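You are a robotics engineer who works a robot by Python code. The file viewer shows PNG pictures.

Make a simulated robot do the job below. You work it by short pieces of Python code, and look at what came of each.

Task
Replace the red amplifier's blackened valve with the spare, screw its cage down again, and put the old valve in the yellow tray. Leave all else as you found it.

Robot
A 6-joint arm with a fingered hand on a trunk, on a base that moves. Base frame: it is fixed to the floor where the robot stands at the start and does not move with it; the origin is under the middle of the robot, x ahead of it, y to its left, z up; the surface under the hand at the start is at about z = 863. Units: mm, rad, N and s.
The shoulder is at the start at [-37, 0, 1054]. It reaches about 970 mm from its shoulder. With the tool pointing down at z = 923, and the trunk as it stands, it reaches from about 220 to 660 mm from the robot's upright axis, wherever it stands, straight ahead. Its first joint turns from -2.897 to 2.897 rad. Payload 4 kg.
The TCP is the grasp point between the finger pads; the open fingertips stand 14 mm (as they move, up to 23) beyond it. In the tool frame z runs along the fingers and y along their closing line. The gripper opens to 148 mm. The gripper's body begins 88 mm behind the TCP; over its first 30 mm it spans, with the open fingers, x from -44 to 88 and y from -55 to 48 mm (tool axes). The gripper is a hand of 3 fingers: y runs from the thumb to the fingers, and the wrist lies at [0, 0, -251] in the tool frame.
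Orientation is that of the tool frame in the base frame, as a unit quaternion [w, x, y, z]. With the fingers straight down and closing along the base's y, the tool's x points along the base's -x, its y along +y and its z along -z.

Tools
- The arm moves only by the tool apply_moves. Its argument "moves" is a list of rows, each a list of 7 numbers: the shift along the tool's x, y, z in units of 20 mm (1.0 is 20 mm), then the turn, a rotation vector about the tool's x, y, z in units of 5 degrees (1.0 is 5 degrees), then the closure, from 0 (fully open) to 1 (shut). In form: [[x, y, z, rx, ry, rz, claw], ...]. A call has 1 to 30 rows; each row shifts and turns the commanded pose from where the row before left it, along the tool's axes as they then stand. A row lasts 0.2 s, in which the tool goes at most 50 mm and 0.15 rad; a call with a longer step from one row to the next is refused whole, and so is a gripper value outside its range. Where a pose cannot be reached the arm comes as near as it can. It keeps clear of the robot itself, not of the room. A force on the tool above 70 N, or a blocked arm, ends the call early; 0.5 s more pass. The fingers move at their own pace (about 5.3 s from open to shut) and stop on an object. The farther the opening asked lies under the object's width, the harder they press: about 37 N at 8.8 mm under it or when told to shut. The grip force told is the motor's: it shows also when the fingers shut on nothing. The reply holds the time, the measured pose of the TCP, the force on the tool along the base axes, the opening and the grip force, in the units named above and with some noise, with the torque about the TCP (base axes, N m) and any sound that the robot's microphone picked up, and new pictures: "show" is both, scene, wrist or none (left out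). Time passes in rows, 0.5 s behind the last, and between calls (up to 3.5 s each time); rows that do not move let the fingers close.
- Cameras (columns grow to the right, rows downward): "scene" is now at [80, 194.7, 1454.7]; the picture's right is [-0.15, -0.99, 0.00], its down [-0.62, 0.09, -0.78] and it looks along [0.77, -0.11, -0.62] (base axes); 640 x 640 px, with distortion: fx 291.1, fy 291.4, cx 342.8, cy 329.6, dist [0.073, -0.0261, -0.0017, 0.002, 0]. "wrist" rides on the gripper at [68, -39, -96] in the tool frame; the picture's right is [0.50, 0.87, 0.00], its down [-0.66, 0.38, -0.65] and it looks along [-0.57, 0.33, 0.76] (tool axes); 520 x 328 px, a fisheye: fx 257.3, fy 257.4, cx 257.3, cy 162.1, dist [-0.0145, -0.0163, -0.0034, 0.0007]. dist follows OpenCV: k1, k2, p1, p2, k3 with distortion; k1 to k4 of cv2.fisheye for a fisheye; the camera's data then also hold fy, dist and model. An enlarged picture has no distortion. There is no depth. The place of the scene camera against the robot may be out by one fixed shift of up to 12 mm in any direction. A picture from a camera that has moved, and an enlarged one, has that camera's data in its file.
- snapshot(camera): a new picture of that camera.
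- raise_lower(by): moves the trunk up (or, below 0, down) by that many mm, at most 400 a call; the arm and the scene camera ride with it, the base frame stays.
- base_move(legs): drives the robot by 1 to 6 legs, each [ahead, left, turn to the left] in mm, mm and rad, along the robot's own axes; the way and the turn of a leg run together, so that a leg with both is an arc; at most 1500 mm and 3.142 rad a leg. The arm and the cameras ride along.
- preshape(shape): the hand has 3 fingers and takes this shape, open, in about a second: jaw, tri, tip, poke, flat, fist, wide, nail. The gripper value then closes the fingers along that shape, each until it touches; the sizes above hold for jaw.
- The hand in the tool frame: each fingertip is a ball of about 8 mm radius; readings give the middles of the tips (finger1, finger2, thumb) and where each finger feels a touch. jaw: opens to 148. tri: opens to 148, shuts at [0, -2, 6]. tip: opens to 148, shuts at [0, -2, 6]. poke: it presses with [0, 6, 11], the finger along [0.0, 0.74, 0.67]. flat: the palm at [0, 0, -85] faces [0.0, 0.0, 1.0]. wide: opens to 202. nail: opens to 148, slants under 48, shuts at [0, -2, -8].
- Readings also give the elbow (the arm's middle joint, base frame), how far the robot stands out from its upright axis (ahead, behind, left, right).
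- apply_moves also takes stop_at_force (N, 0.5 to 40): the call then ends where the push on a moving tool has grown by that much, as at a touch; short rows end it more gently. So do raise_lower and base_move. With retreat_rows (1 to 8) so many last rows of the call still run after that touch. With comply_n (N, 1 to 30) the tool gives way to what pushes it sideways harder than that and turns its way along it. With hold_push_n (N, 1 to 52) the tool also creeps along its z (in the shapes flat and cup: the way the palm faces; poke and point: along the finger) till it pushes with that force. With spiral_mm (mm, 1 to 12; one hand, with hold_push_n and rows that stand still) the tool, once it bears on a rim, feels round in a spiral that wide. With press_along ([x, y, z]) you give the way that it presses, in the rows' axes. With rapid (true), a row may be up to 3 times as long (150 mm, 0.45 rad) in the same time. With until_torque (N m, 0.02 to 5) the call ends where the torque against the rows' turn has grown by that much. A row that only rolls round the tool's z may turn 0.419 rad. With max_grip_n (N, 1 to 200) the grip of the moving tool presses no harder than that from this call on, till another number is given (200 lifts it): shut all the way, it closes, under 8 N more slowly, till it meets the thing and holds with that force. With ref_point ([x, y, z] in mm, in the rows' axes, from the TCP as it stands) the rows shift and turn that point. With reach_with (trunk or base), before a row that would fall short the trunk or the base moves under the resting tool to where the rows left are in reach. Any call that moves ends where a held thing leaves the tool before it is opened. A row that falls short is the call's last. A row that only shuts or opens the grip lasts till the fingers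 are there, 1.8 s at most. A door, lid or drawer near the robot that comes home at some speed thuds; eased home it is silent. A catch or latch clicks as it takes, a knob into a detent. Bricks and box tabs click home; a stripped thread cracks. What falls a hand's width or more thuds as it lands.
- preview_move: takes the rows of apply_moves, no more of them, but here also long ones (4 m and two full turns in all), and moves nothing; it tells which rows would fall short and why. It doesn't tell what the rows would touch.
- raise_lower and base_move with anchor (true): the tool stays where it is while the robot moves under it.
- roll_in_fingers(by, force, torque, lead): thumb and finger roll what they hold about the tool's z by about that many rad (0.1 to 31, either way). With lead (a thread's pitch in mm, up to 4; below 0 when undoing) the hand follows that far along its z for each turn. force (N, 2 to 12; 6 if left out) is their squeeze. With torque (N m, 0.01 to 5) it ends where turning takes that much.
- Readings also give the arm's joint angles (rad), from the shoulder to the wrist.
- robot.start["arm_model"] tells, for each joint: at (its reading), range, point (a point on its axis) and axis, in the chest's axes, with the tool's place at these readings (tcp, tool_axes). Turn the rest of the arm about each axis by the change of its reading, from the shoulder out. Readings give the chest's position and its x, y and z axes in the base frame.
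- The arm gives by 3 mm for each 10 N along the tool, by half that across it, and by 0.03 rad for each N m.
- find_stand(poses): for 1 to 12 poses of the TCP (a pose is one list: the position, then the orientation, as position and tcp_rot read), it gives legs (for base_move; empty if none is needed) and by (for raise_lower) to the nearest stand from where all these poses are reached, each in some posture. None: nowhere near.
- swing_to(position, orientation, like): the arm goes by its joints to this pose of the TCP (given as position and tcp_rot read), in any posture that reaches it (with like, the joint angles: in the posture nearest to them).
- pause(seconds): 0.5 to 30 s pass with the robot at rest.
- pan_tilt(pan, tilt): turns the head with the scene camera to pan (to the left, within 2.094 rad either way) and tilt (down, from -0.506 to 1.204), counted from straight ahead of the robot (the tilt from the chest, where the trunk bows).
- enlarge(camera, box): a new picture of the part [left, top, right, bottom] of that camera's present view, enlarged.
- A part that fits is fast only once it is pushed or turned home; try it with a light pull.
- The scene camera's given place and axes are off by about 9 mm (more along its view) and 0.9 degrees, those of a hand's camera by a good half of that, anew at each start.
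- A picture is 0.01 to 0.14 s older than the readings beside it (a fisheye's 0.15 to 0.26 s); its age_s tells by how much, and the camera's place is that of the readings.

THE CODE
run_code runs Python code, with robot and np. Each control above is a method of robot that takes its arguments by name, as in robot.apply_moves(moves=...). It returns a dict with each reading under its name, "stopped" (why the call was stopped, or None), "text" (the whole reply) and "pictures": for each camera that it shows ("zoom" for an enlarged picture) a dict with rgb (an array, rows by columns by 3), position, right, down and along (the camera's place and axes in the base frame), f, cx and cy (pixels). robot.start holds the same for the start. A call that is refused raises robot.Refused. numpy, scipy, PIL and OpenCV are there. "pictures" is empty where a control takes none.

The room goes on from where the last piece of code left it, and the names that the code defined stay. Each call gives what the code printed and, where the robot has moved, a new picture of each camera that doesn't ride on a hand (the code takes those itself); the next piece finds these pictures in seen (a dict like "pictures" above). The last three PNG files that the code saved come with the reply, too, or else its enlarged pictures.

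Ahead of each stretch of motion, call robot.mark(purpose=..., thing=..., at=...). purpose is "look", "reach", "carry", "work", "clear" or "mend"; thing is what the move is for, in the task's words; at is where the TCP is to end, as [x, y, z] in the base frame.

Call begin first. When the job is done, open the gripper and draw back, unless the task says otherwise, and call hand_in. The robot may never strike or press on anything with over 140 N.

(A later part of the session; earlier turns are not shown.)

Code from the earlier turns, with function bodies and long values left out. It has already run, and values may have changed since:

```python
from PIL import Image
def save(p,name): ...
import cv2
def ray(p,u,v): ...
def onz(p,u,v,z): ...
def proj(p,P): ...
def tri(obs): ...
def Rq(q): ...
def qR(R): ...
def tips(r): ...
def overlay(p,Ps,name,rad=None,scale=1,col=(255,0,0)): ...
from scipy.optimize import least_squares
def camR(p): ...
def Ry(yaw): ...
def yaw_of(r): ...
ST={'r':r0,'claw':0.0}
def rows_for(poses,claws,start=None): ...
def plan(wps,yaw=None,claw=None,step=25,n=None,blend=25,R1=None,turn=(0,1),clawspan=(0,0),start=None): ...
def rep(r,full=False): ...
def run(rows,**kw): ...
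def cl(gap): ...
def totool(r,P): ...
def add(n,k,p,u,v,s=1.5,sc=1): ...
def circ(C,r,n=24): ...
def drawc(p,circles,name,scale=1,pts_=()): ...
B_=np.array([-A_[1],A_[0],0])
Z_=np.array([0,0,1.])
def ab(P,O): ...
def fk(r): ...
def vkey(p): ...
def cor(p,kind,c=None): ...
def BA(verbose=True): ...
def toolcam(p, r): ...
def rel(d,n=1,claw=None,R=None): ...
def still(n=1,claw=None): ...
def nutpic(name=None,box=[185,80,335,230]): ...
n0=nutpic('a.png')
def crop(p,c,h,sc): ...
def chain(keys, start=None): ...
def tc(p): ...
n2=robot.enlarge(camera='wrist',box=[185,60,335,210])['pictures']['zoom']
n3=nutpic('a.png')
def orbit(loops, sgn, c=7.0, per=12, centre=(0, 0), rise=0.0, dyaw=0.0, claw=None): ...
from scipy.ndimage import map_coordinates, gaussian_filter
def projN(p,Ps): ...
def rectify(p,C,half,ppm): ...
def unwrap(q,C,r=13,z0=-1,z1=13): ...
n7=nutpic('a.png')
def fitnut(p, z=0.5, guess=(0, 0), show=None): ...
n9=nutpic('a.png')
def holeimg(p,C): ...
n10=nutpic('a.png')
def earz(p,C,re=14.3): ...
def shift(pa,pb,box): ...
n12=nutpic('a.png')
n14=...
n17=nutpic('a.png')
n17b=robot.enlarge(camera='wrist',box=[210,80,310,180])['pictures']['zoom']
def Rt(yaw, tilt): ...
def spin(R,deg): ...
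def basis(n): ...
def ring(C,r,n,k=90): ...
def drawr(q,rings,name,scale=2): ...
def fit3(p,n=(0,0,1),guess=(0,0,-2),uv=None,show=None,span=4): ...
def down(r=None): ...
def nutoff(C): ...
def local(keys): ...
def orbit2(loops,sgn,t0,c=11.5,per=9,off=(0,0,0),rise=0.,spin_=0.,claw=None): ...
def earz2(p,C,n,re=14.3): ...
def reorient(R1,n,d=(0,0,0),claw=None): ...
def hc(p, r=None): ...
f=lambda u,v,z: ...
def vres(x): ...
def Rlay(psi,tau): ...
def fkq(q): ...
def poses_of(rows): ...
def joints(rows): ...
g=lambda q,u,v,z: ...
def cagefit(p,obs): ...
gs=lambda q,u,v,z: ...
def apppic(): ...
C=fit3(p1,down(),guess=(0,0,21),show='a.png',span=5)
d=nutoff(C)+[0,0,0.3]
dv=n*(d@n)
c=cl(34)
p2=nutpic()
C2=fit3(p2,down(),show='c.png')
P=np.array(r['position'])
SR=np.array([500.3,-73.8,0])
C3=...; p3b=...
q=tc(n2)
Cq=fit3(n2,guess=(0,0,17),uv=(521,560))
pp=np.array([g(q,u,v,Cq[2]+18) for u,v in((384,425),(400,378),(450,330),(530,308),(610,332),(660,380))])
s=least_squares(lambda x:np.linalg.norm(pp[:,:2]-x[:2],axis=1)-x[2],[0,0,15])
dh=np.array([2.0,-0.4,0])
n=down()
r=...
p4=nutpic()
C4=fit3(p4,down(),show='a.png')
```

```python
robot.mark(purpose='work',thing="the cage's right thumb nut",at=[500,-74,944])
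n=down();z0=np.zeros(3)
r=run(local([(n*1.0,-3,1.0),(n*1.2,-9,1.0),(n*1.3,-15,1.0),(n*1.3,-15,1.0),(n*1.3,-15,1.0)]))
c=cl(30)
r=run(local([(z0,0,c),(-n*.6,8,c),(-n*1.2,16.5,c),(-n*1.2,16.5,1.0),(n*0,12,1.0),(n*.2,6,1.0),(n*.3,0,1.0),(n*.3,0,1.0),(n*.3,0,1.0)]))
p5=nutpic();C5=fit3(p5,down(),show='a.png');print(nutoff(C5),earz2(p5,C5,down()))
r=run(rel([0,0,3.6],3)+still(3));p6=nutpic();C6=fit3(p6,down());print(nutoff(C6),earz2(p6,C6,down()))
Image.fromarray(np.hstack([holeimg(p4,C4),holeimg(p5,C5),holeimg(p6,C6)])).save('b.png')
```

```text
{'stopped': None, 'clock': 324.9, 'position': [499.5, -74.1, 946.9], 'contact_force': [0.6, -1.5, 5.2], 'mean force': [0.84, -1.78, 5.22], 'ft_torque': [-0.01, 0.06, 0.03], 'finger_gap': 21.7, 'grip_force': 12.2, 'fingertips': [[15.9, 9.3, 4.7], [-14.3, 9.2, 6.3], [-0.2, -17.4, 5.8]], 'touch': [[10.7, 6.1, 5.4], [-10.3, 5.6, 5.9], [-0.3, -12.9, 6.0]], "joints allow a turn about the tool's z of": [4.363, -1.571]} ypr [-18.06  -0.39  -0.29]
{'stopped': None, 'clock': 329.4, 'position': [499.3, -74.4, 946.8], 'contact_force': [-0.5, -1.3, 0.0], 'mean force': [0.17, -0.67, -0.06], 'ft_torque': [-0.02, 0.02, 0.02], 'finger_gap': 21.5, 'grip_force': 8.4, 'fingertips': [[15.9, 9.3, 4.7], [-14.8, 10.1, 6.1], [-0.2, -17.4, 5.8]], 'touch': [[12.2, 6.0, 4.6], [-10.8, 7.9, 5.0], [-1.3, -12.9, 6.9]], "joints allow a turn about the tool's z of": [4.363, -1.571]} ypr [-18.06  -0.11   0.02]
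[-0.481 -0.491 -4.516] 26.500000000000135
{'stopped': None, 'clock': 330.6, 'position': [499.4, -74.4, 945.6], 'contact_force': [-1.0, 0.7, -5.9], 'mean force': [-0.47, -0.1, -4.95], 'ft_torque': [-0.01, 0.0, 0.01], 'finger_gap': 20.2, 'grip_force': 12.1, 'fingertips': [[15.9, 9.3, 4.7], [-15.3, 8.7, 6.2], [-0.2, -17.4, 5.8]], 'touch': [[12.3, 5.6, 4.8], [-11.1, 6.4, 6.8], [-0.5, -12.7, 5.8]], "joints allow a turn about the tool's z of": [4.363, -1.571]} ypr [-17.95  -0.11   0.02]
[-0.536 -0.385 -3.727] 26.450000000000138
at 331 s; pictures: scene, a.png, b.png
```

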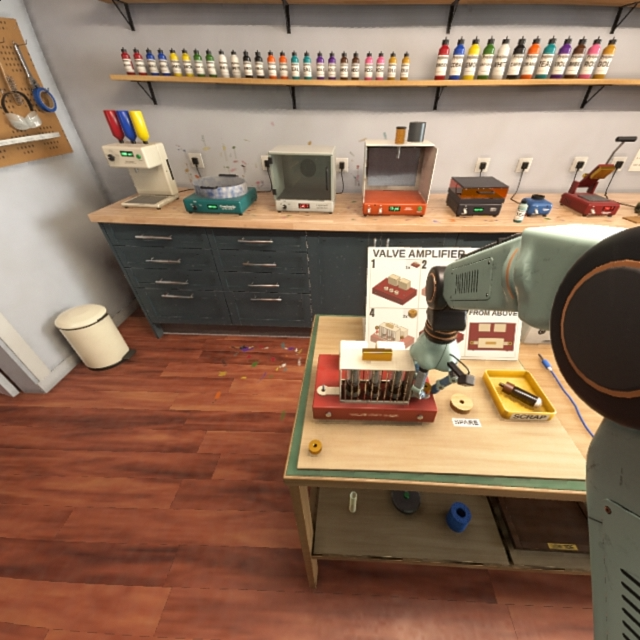

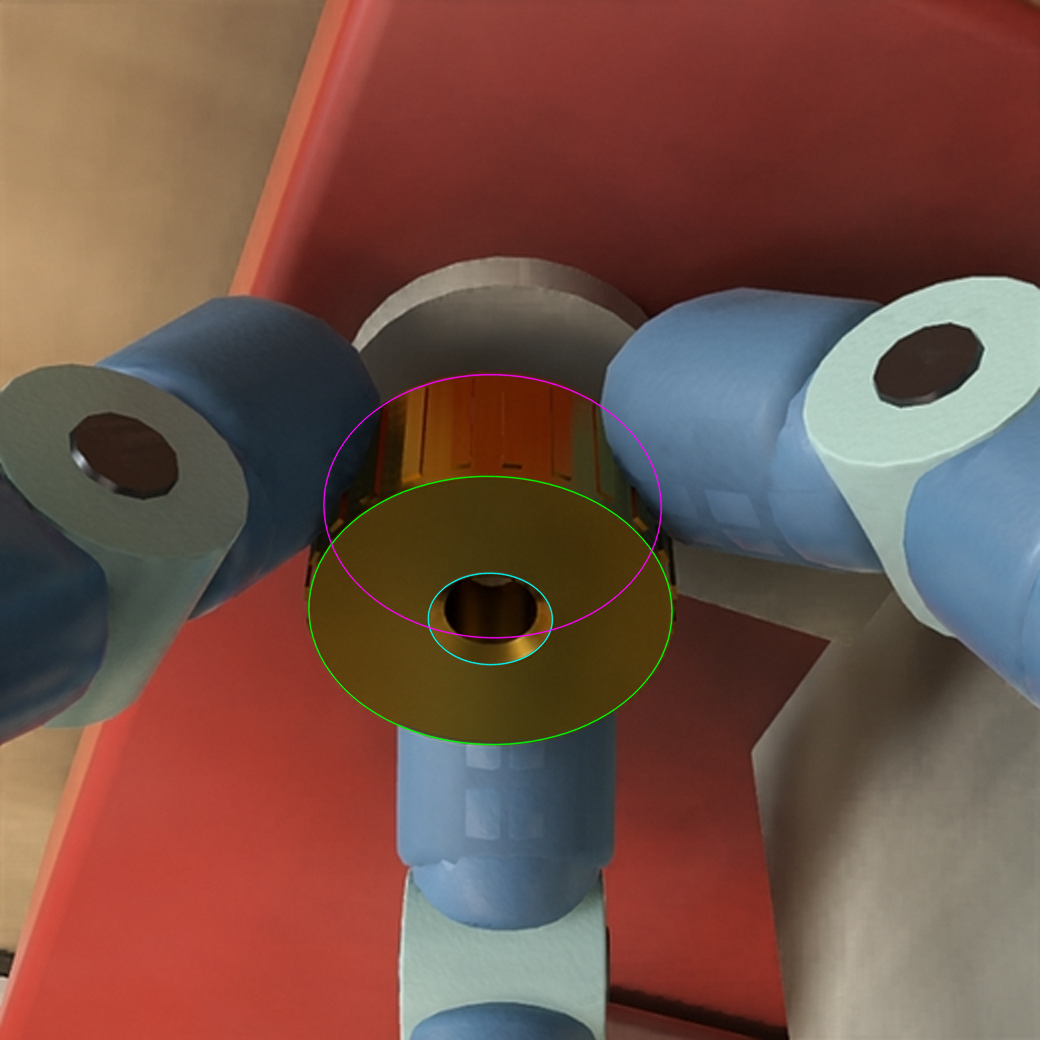

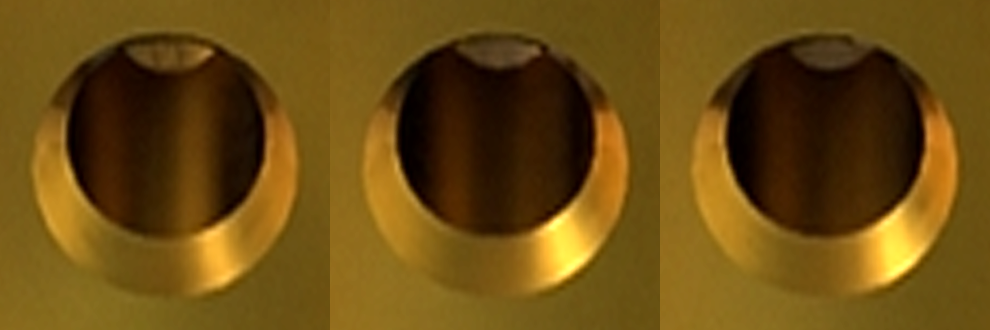

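```python
def studdepth(p,C,n=None):
    n=down() if n is None else n
    q=tc(p);e=C-q['position'];e-=n*(e@n);e/=np.linalg.norm(e);s_=np.cross(n,e)
    im=gaussian_filter(p['rgb'].astype(float),(.7,.7,0));bl=(im[...,2]+1)/(im[...,0]+12)
    zs=np.arange(0.3,7.2,0.03);v=0
    for a in np.radians([-30,-15,0,15,30]):
        uv=projN(q,C+2*(np.cos(a)*e+np.sin(a)*s_)+zs[:,None]*n);v=v+map_coordinates(bl,[uv[:,1],uv[:,0]],order=1)
    return float(zs[np.argmax(np.gradient(gaussian_filter(v,3)))])
zz=np.array([0,0,1.])
print([round(studdepth(p,fit3(p),zz),2) for p in (n0,n3,n7,n9,n10,n12,n14,p6)])
run(still(1,cl(29)))
off=np.array([-0.3,-0.3,0]);sp=8;hs=[]
for i in range(3):
    r=run(orbit2(3,-1,-90,off=off,rise=-0.5,spin_=sp));p7=nutpic();sp=0
    C=fit3(p7,down(),show='a.png');o=nutoff(C);h2=studdepth(p7,C);print('>>',o,h2,earz2(p7,C,down()));hs.append(holeimg(p7,C))
    off=np.clip((o+[0,0,1.8])*0.4,-.8,.8)
    if r['stopped'] or 'heard' in r or h2<2.7: break
Image.fromarray(np.hstack(hs)).save('b.png')
```

```text
[1.8, 1.83, 1.95, 2.34, 2.94, 4.92, 6.3, 5.91]
{'stopped': None, 'clock': 332.0, 'position': [499.5, -74.5, 945.7], 'contact_force': [0.3, -0.7, -0.9], 'mean force': [-0.12, 0.13, -0.51], 'ft_torque': [0.02, -0.02, 0.02], 'finger_gap': 28.4, 'grip_force': 0.0, 'fingertips': [[19.4, 10.5, 4.6], [-19.6, 10.5, 6.5], [0.2, -22.4, 5.8]], "joints allow a turn about the tool's z of": [4.363, -1.571]} ypr [-17.95  -0.36  -0.06]
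{'stopped': None, 'clock': 338.4, 'position': [498.3, -74.4, 947.1], 'contact_force': [0.6, -0.4, -0.2], 'ft_torque': [0.0, -0.04, 0.04], 'finger_gap': 28.3, 'grip_force': 0.0, 'fingertips': [[19.1, 11.3, 5.4], [-19.3, 10.7, 6.6], [-0.7, -21.9, 6.5]], "joints allow a turn about the tool's z of": [4.538, -1.396]} ypr [-10.1   -0.12  -0.1 ]
>> [-0.253 -0.349 -1.36 ] 5.339999999999995 25.45000000000012
{'stopped': None, 'clock': 344.7, 'position': [499.8, -74.0, 947.1], 'contact_force': [0.0, -0.5, 1.4], 'ft_torque': [0.02, -0.01, 0.0], 'finger_gap': 27.5, 'grip_force': 0.0, 'fingertips': [[19.1, 11.3, 5.4], [-19.3, 10.7, 6.6], [-0.7, -21.9, 6.5]], "joints allow a turn about the tool's z of": [4.538, -1.396]} ypr [-10.1   -0.12  -0.1 ]
>> [-0.586 -0.096 -1.962] 4.619999999999996 24.87000000000011
{'stopped': None, 'clock': 351.1, 'position': [499.4, -73.4, 946.7], 'contact_force': [0.0, -0.5, 0.2], 'ft_torque': [-0.01, 0.0, -0.02], 'finger_gap': 28.3, 'grip_force': 0.1, 'fingertips': [[19.1, 11.3, 5.4], [-19.3, 10.7, 6.6], [-0.7, -21.9, 6.5]], "joints allow a turn about the tool's z of": [4.538, -1.396]} ypr [-10.1   -0.12  -0.1 ]
>> [-0.758 -1.327 -0.598] 4.109999999999997 24.300000000000104
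at 351 s; pictures: scene, a.png, b.png
```

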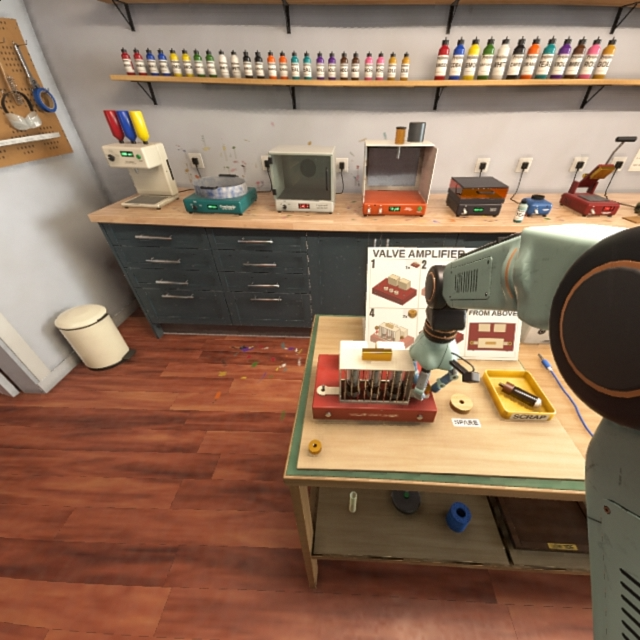

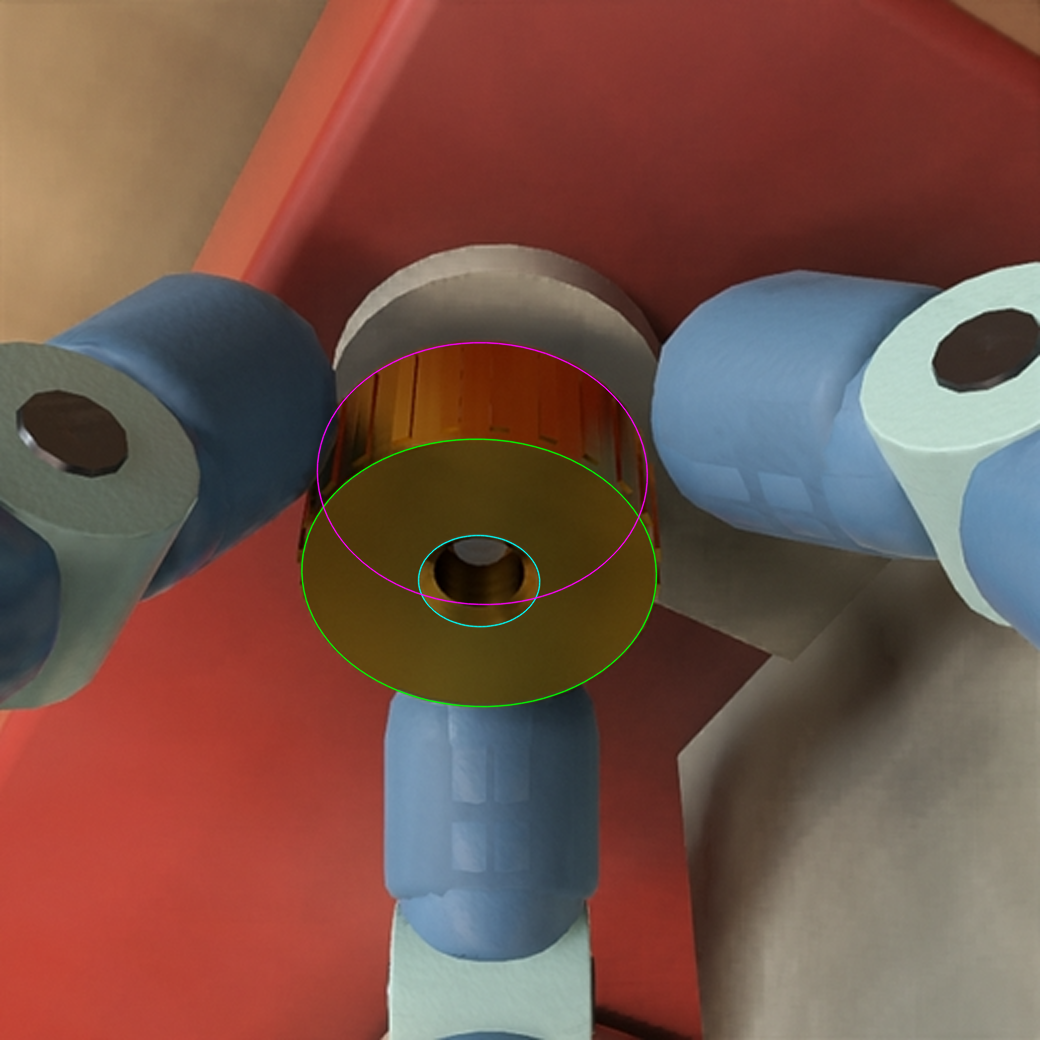

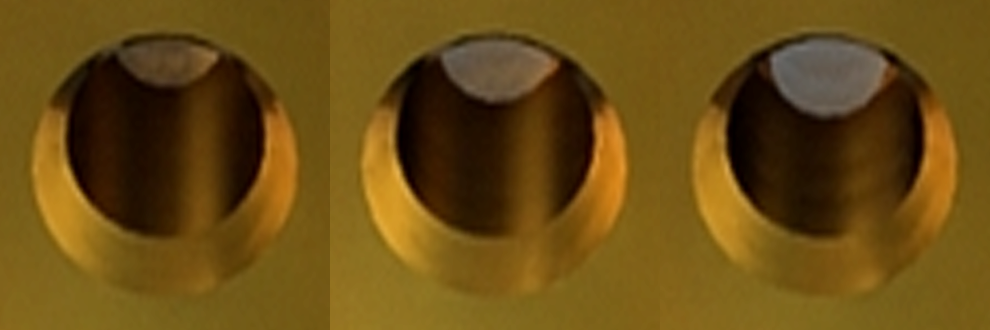

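```python
hs=[];h=h2
for i in range(5):
    loops=3 if h>2.35 else 2
    r=run(orbit2(loops,-1,-90,off=off,rise=-0.17*loops));p7=nutpic()
    C=fit3(p7,down(),show='a.png');o=nutoff(C);h2=studdepth(p7,C);print('>>',o,h2,earz2(p7,C,down()));hs.append(holeimg(p7,C))
    off=np.clip((o+[0,0,1.5])*0.4,-.8,.8)
    if r['stopped'] or 'heard' in r or h2<2.05 or h-h2<0.12: break
    h=h2
Image.fromarray(np.hstack(hs)).save('b.png')
```

```text
{'stopped': None, 'clock': 357.6, 'position': [497.9, -75.9, 945.6], 'contact_force': [0.7, -0.5, -0.1], 'ft_torque': [-0.03, -0.01, -0.01], 'finger_gap': 28.9, 'grip_force': 0.1, 'fingertips': [[19.7, 11.0, 6.0], [-18.8, 8.3, 4.8], [-0.4, -23.2, 6.6]], 'touch': [None, [-12.7, 6.4, 4.8], None], "joints allow a turn about the tool's z of": [4.538, -1.396]} ypr [-10.21  -0.12  -0.1 ]
>> [-0.769  1.401 -1.788] 3.5399999999999965 23.730000000000096
{'stopped': None, 'clock': 363.9, 'position': [498.5, -74.4, 946.8], 'contact_force': [-0.3, -1.0, -0.3], 'ft_torque': [0.0, -0.01, -0.02], 'finger_gap': 28.8, 'grip_force': 0.1, 'fingertips': [[18.5, 11.7, 6.3], [-19.5, 11.0, 6.1], [-0.4, -23.2, 6.6]], "joints allow a turn about the tool's z of": [4.538, -1.396]} ypr [-10.1   -0.12  -0.1 ]
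>> [ 0.053 -0.226 -0.193] 2.8199999999999976 22.92000000000008
{'stopped': None, 'clock': 370.0, 'position': [497.7, -72.1, 946.4], 'contact_force': [0.8, 0.2, -0.5], 'ft_torque': [0.0, -0.01, -0.01], 'finger_gap': 28.5, 'grip_force': 0.0, 'fingertips': [[18.5, 11.7, 6.3], [-19.3, 9.4, 6.4], [-0.1, -22.0, 6.2]], "joints allow a turn about the tool's z of": [4.538, -1.396]} ypr [-10.1   -0.12  -0.1 ]
>> [ 2.469  2.882 -1.949] 0.4199999999999999 17.520000000000007
at 370 s; pictures: scene, a.png, b.png
```

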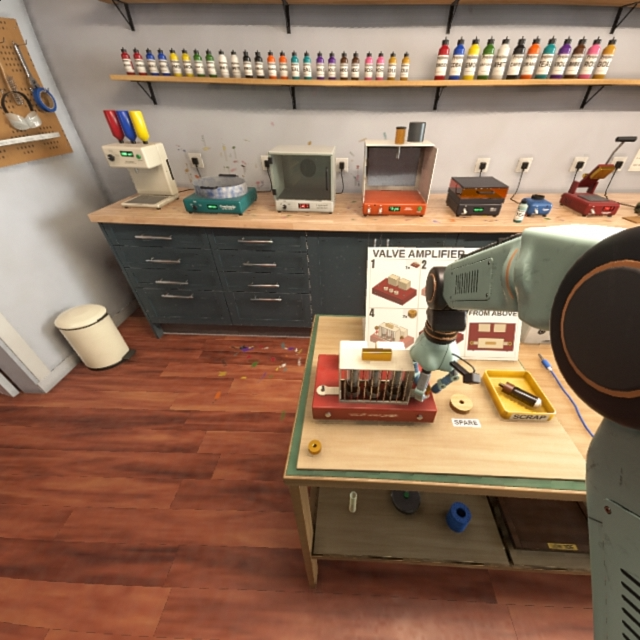

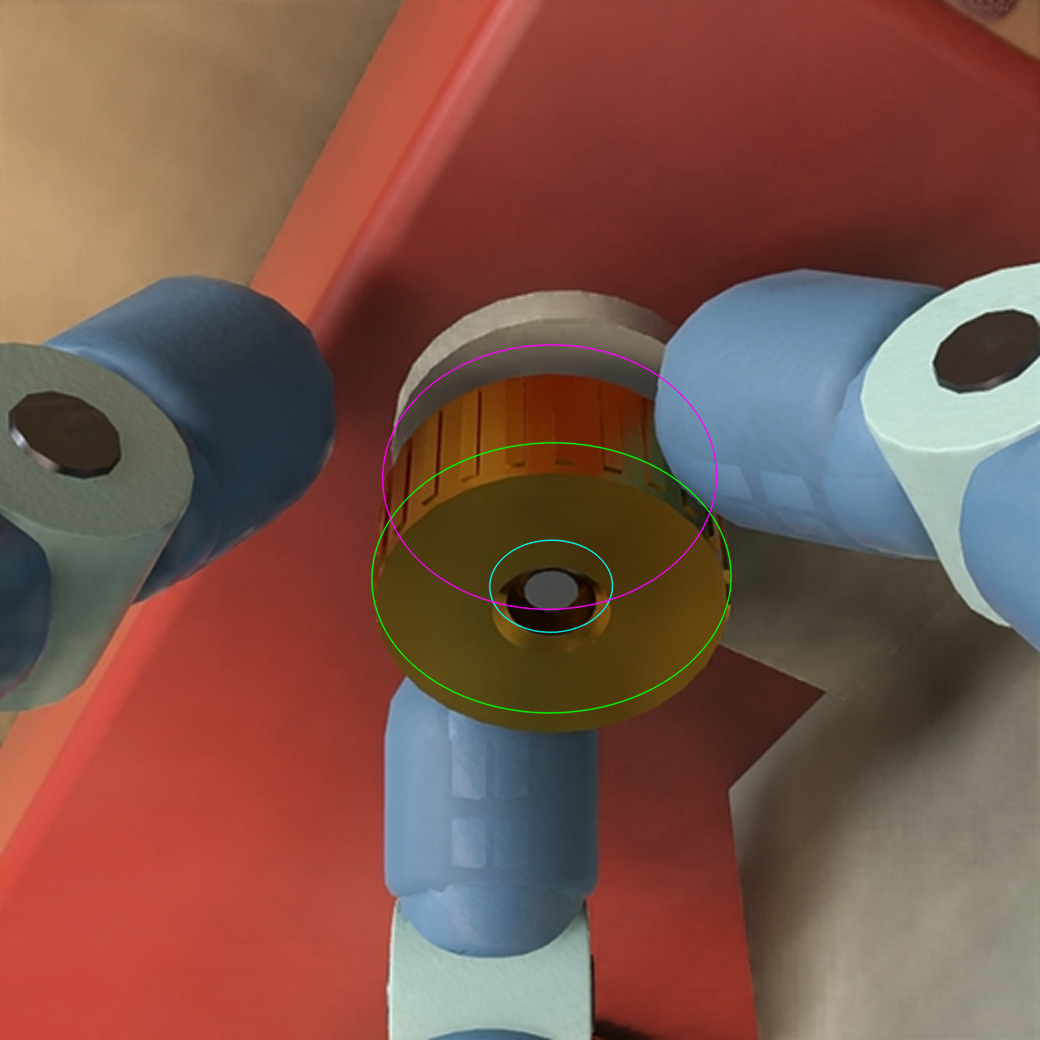

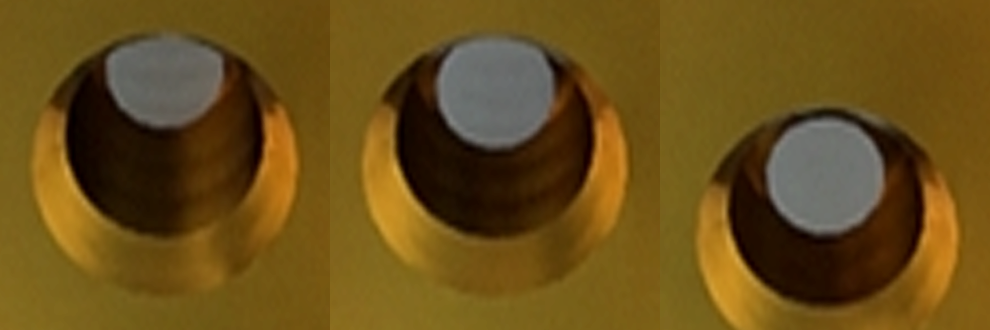

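```python
C=fit3(p7,down(),show='a.png',span=7.2);print(nutoff(C),studdepth(p7,C))
```

```text
[-0.628  4.8   -0.584] 2.189999999999998
at 370 s; pictures: a.png
```

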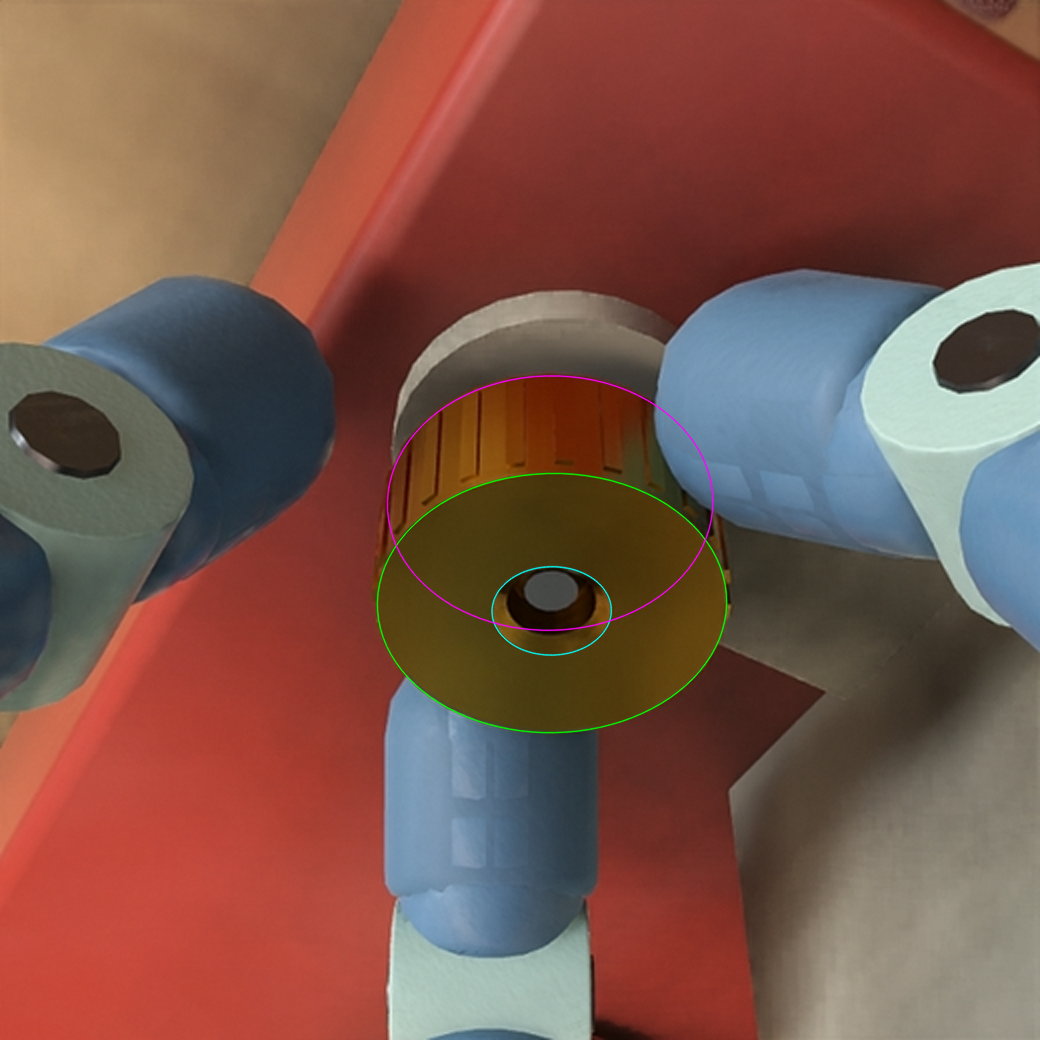

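```python
r=run(orbit2(2,-1,-90,off=(-.3,0,0.5),rise=-0.3)+still(1));p8=nutpic()
C=fit3(p8,down(),span=6);o=nutoff(C);print('>>',o,studdepth(p8,C))
def tighten(back,fwd,d=(0,0,0),opened=False,grip=25):
    d=np.array(d,float);c=cl(30)
    keys=([] if opened else [(0*d,0,c)])+[(d/2,back/2,c),(d,back,c),(d,back,1.0)]
    run(local(keys)+[[0,0,0,0,0,0,1.0]],max_grip_n=grip);a=nutpic();Ca=fit3(a,down())
    k=int(np.ceil(fwd/6))
    r=run(local([(np.zeros(3),-fwd*min(i,k)/k,1.0) for i in range(1,k+3)]),until_torque=0.3);b=nutpic();Cb=fit3(b,down(),show='a.png')
    print('>>',nutoff(Cb),studdepth(a,Ca),studdepth(b,Cb))
    Image.fromarray(np.vstack([unwrap(tc(a),Ca),unwrap(tc(b),Cb)])).save('c.png');return r
r=tighten(9,17,np.clip((o+[0,0,1.5])*.6,-1.5,1.5),True)
```

```text
{'stopped': None, 'clock': 374.9, 'position': [497.9, -73.4, 947.0], 'contact_force': [0.9, -0.6, 0.3], 'mean force': [0.6, 0.08, -0.42], 'ft_torque': [-0.02, 0.0, -0.03], 'finger_gap': 29.1, 'grip_force': 0.0, 'fingertips': [[18.5, 11.7, 6.3], [-18.8, 8.6, 4.5], [0.9, -23.0, 6.0]], 'touch': [None, [-11.8, 6.8, 5.4], None], "joints allow a turn about the tool's z of": [4.538, -1.396]} ypr [-10.21  -0.12  -0.1 ]
>> [-1.154  0.243 -0.046] 1.7699999999999987
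{'stopped': None, 'clock': 376.9, 'position': [498.1, -74.2, 944.2], 'contact_force': [-0.7, -0.4, 0.5], 'mean force': [-0.95, -0.66, 0.0], 'ft_torque': [0.0, 0.02, 0.04], 'finger_gap': 21.5, 'grip_force': 17.5, 'fingertips': [[16.1, 8.9, 5.7], [-14.6, 8.6, 4.4], [0.4, -16.7, 4.7]], 'touch': [[11.0, 7.2, 6.2], [-10.3, 6.3, 5.3], [0.6, -12.1, 4.8]], "joints allow a turn about the tool's z of": [4.712, -1.222]} ypr [-1.15  0.    0.  ]
{'stopped': None, 'clock': 379.1, 'position': [497.9, -74.5, 944.6], 'contact_force': [-2.1, -0.3, -1.6], 'mean force': [-0.89, -0.45, -0.33], 'ft_torque': [-0.04, 0.05, 0.06], 'finger_gap': 21.3, 'grip_force': 18.3, 'fingertips': [[15.3, 10.1, 5.7], [-14.6, 8.6, 4.4], [0.4, -16.7, 4.7]], 'touch': [[11.2, 7.2, 6.2], [-10.7, 5.7, 5.1], [-0.6, -11.9, 5.1]], "joints allow a turn about the tool's z of": [4.363, -1.571]} ypr [-17.95   0.1   -0.13]
>> [-0.345  0.462 -1.253] 1.7699999999999987 1.6799999999999986
at 379 s; pictures: scene, a.png, c.png
```

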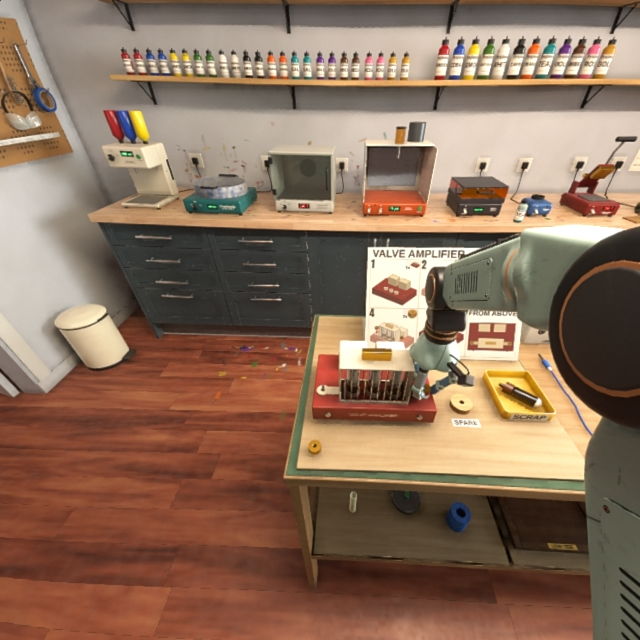

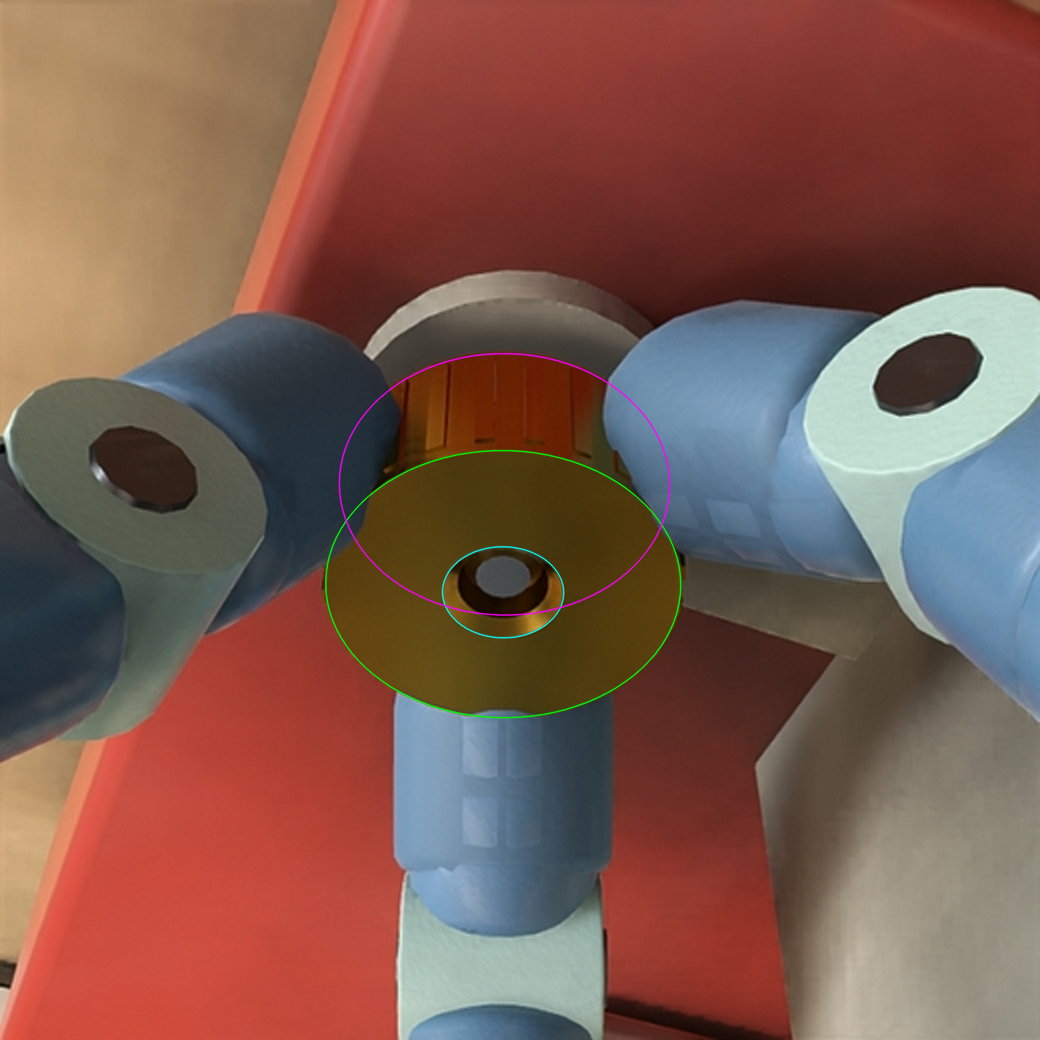

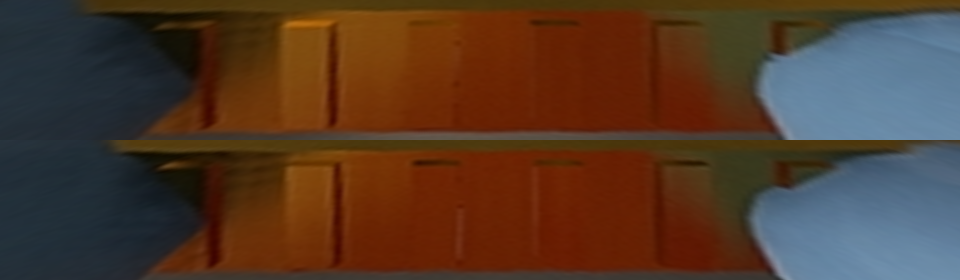

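```python
r=tighten(17,17)
```

```text
{'stopped': None, 'clock': 381.7, 'position': [499.2, -74.1, 945.4], 'contact_force': [-1.4, 0.5, -0.3], 'mean force': [-0.56, 0.63, -0.02], 'ft_torque': [-0.01, -0.01, -0.05], 'finger_gap': 23.3, 'grip_force': 17.7, 'fingertips': [[15.7, 9.5, 4.9], [-16.3, 9.5, 5.1], [0.4, -16.7, 4.7]], 'touch': [[11.9, 7.7, 5.1], [-11.0, 7.0, 5.3], [0.1, -11.4, 5.5]], "joints allow a turn about the tool's z of": [4.712, -1.222]} ypr [-1.15  0.    0.11]
{'stopped': None, 'clock': 383.1, 'position': [499.5, -74.1, 945.5], 'contact_force': [-1.8, -1.3, 0.8], 'mean force': [-0.57, -0.64, -0.22], 'ft_torque': [-0.04, 0.03, 0.06], 'finger_gap': 22.1, 'grip_force': 25.1, 'fingertips': [[17.4, 9.0, 5.2], [-14.2, 10.1, 4.8], [-0.2, -16.0, 4.5]], 'touch': [[12.6, 5.7, 4.8], [-9.4, 7.2, 5.1], [-0.5, -11.5, 5.1]], "joints allow a turn about the tool's z of": [4.363, -1.571]} ypr [-18.17   0.23  -0.04]
>> [ 0.304  0.999 -0.172] 1.8299999999999985 1.6499999999999988
at 383 s; pictures: scene, a.png, c.png
```

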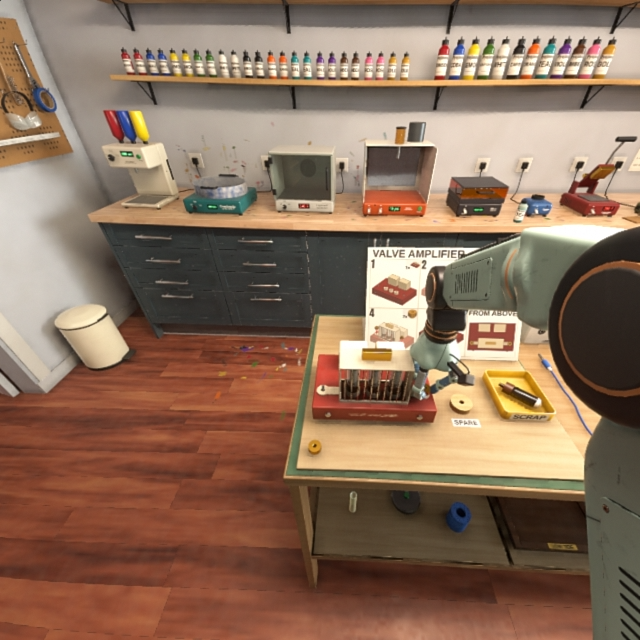

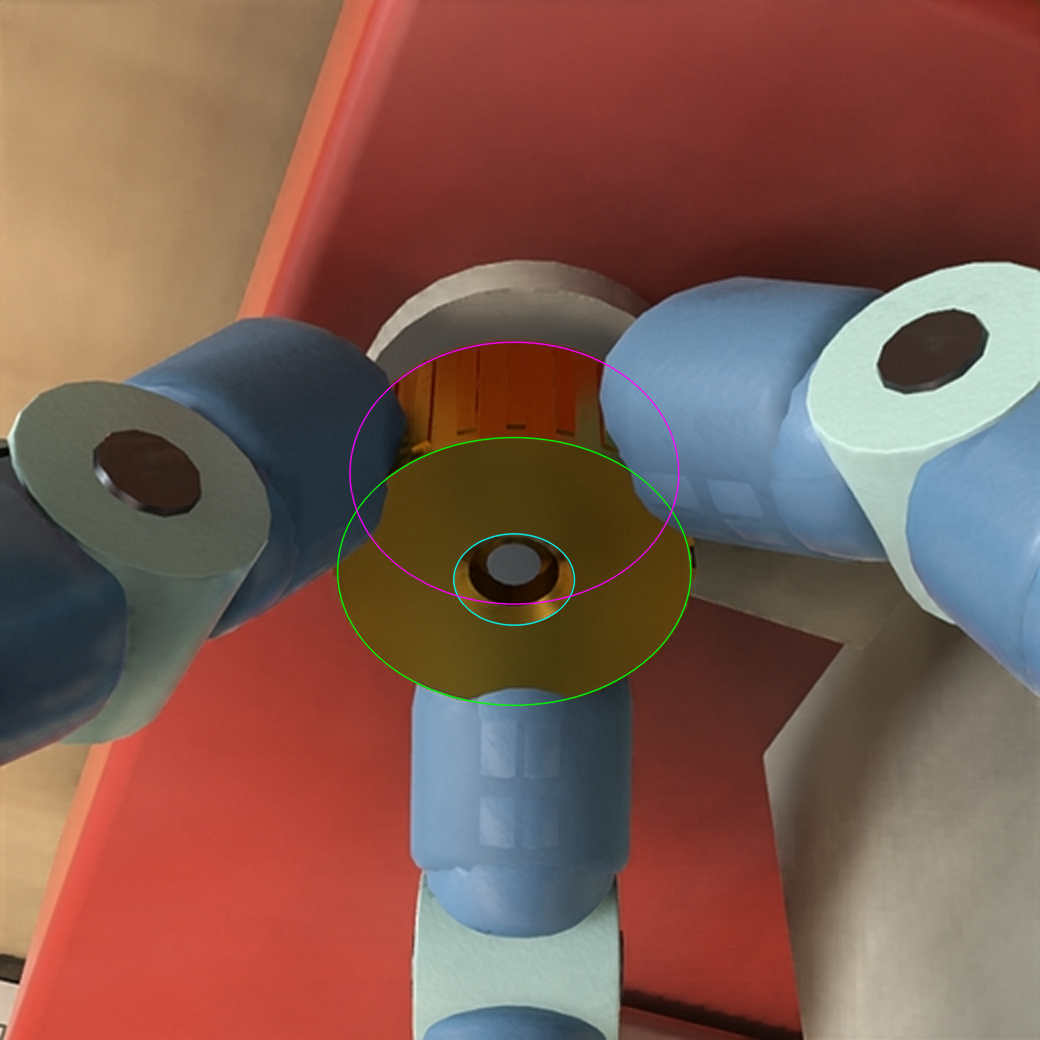

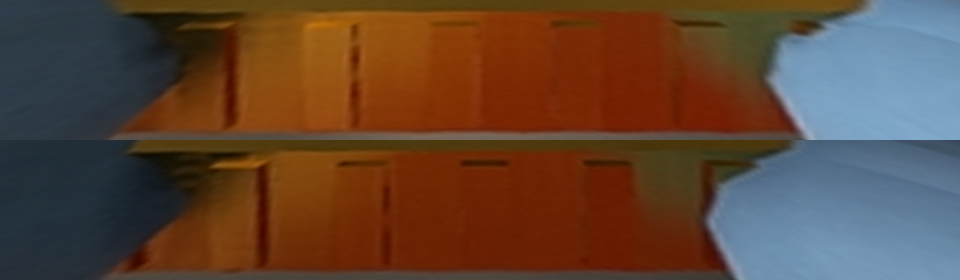

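```python
def knurl(p,C,r=None):
    # the knurl's phase about the vertical, in degrees of the base frame (15 degree period)
    r=r or ST['r'];q=tc(p);Rn=Rq(r['tcp_rot']);n=down(r)
    e=Rn@(q['position']-C);a0=np.degrees(np.arctan2(e[1],e[0]));a0=np.round(a0/15)*15
    th=np.radians(a0+np.arange(-45,45,0.1));zz=np.linspace(-1,9,100)
    T_,Zz=np.meshgrid(th,zz);Ps=C+(13.2*np.c_[np.cos(T_.ravel()),np.sin(T_.ravel()),0*T_.ravel()])@Rn+Zz.reshape(-1,1)*n
    uv=projN(q,Ps).astype(np.float32).reshape(100,len(th),2);im=cv2.remap(q['rgb'],uv[...,0],uv[...,1],cv2.INTER_CUBIC)
    im=np.clip(im*1.6,0,255).astype(np.uint8);im[85:,::150]=255;return im
KN=[];pk=nutpic();KN.append(knurl(pk,fit3(pk,down())))
def longstroke(Rstart,fwd,d=(0,0,0),grip=20,opened=False):
    c=cl(30)
    run(([] if opened else still(1,c))+reorient(Rstart,4,d,c)+[[0,0,0,0,0,0,1.0]]*2,max_grip_n=grip);a=nutpic();Ca=fit3(a,down());KN.append(knurl(a,Ca))
    k=int(np.ceil(fwd/4))
    r=run(local([(np.zeros(3),-fwd*min(i,k)/k,1.0) for i in range(1,k+3)]),until_torque=0.3);b=nutpic();Cb=fit3(b,down(),show='a.png');KN.append(knurl(b,Cb))
    print('>>',nutoff(Cb),studdepth(a,Ca),studdepth(b,Cb));Image.fromarray(np.vstack(KN[-8:])).save('c.png');return r
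RR=Rt(-10.1,-9)
r=longstroke(spin(RR,14),28,(0,0.5,0.8))
```

```text
{'stopped': None, 'clock': 386.4, 'position': [500.4, -73.4, 947.1], 'contact_force': [0.9, -1.6, -0.5], 'mean force': [0.13, -0.91, -0.13], 'ft_torque': [-0.04, -0.02, 0.04], 'finger_gap': 21.6, 'grip_force': 14.3, 'fingertips': [[16.7, 8.6, 5.7], [-14.1, 9.3, 5.2], [0.6, -17.8, 5.2]], 'touch': [[12.2, 7.3, 5.0], [-9.7, 6.4, 4.8], [0.7, -13.1, 5.8]], "joints allow a turn about the tool's z of": [4.887, -1.047]} ypr [ 4.   -0.31  8.72]
{'stopped': None, 'clock': 388.5, 'position': [500.2, -74.0, 945.0], 'contact_force': [-0.6, -1.3, -0.1], 'mean force': [-0.14, -1.26, 0.13], 'ft_torque': [-0.07, 0.01, 0.13], 'finger_gap': 21.2, 'grip_force': 19.7, 'fingertips': [[16.7, 8.6, 5.7], [-14.1, 9.3, 5.2], [0.0, -16.3, 5.8]], 'touch': [[11.9, 6.7, 4.7], [-10.1, 5.6, 4.7], [1.4, -12.8, 5.3]], "joints allow a turn about the tool's z of": [4.363, -1.396]} ypr [-23.62  -0.15   8.82]
>> [ 1.054 -0.012 -0.874] 1.7699999999999987 1.7099999999999986
at 388 s; pictures: scene, a.png, c.png
```

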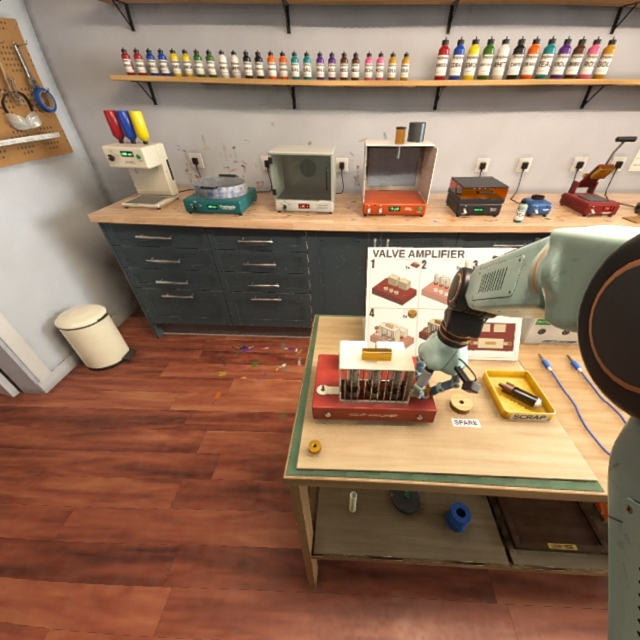

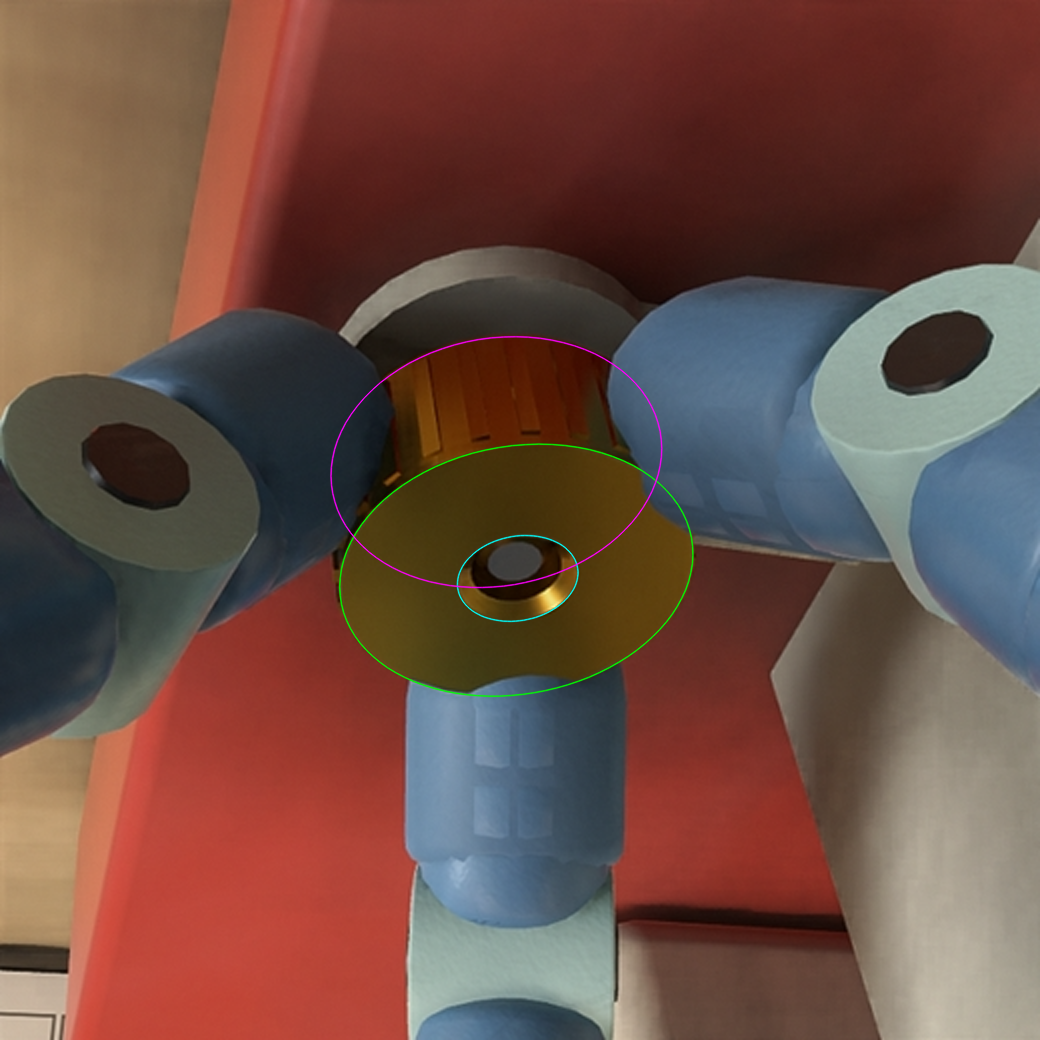

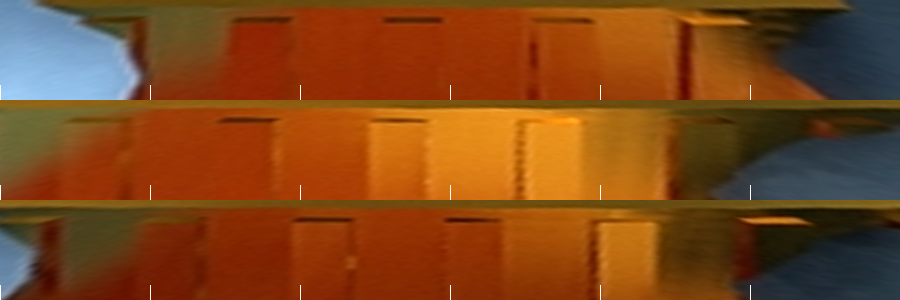

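```python
def stroke_steps(Rstart,steps,d=(0,0,0),grip=25,opened=False,tmax=0.24):
    c=cl(30)
    run(([] if opened else still(1,c))+reorient(Rstart,4,d,c)+[[0,0,0,0,0,0,1.0]]*2,max_grip_n=grip);a=nutpic();Ca=fit3(a,down());KN.append(knurl(a,Ca))
    for s_ in steps:
        r=run(local([(np.zeros(3),-s_*x,1.0) for x in (.33,.67,1,1)]),until_torque=0.3);b=nutpic();Cb=fit3(b,down(),show='a.png');KN.append(knurl(b,Cb))
        print('>>',nutoff(Cb),studdepth(b,Cb))
        if r['stopped'] or r['ft_torque'][2]>tmax or 'heard' in r: break
    Image.fromarray(np.vstack(KN[-8:])).save('c.png');return r
r=stroke_steps(spin(RR,14),(14,14),(0.3,0,0.5))
```

```text
{'stopped': None, 'clock': 391.8, 'position': [499.5, -73.7, 945.1], 'contact_force': [0.3, -2.2, -0.1], 'mean force': [0.46, -0.98, 0.0], 'ft_torque': [-0.07, -0.01, 0.11], 'finger_gap': 22.7, 'grip_force': 25.4, 'fingertips': [[16.3, 9.3, 4.8], [-15.9, 9.6, 4.7], [0.0, -16.3, 5.8]], 'touch': [[11.1, 6.9, 6.2], [-11.6, 6.1, 3.5], [1.5, -13.0, 6.9]], "joints allow a turn about the tool's z of": [4.887, -1.047]} ypr [ 3.54 -0.27  8.71]
{'stopped': None, 'clock': 393.1, 'position': [499.0, -73.8, 945.1], 'contact_force': [-1.9, -2.7, -0.8], 'ft_torque': [-0.07, -0.02, 0.09], 'finger_gap': 23.0, 'grip_force': 25.0, 'fingertips': [[17.2, 6.7, 5.1], [-15.9, 9.6, 4.7], [0.0, -16.3, 5.8]], 'touch': [[11.7, 6.4, 5.1], [-10.0, 7.2, 5.7], [-1.3, -11.9, 4.7]], "joints allow a turn about the tool's z of": [4.712, -1.222]} ypr [-10.15  -0.24   9.  ]
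>> [-0.229  0.224 -1.085] 1.7099999999999986
{'stopped': None, 'clock': 394.1, 'position': [497.9, -75.6, 945.4], 'contact_force': [-0.8, -1.7, -0.5], 'ft_torque': [-0.06, 0.04, 0.21], 'finger_gap': 23.0, 'grip_force': 25.2, 'fingertips': [[17.2, 6.7, 5.1], [-13.4, 10.9, 5.3], [-0.7, -16.4, 4.1]], 'touch': [[12.2, 4.4, 5.3], [-9.0, 7.6, 3.5], [-0.7, -11.8, 3.8]], "joints allow a turn about the tool's z of": [4.363, -1.396]} ypr [-24.32  -0.18   8.95]
>> [-0.234  0.352 -1.086] 1.6799999999999986
at 394 s; pictures: scene, a.png, c.png
```

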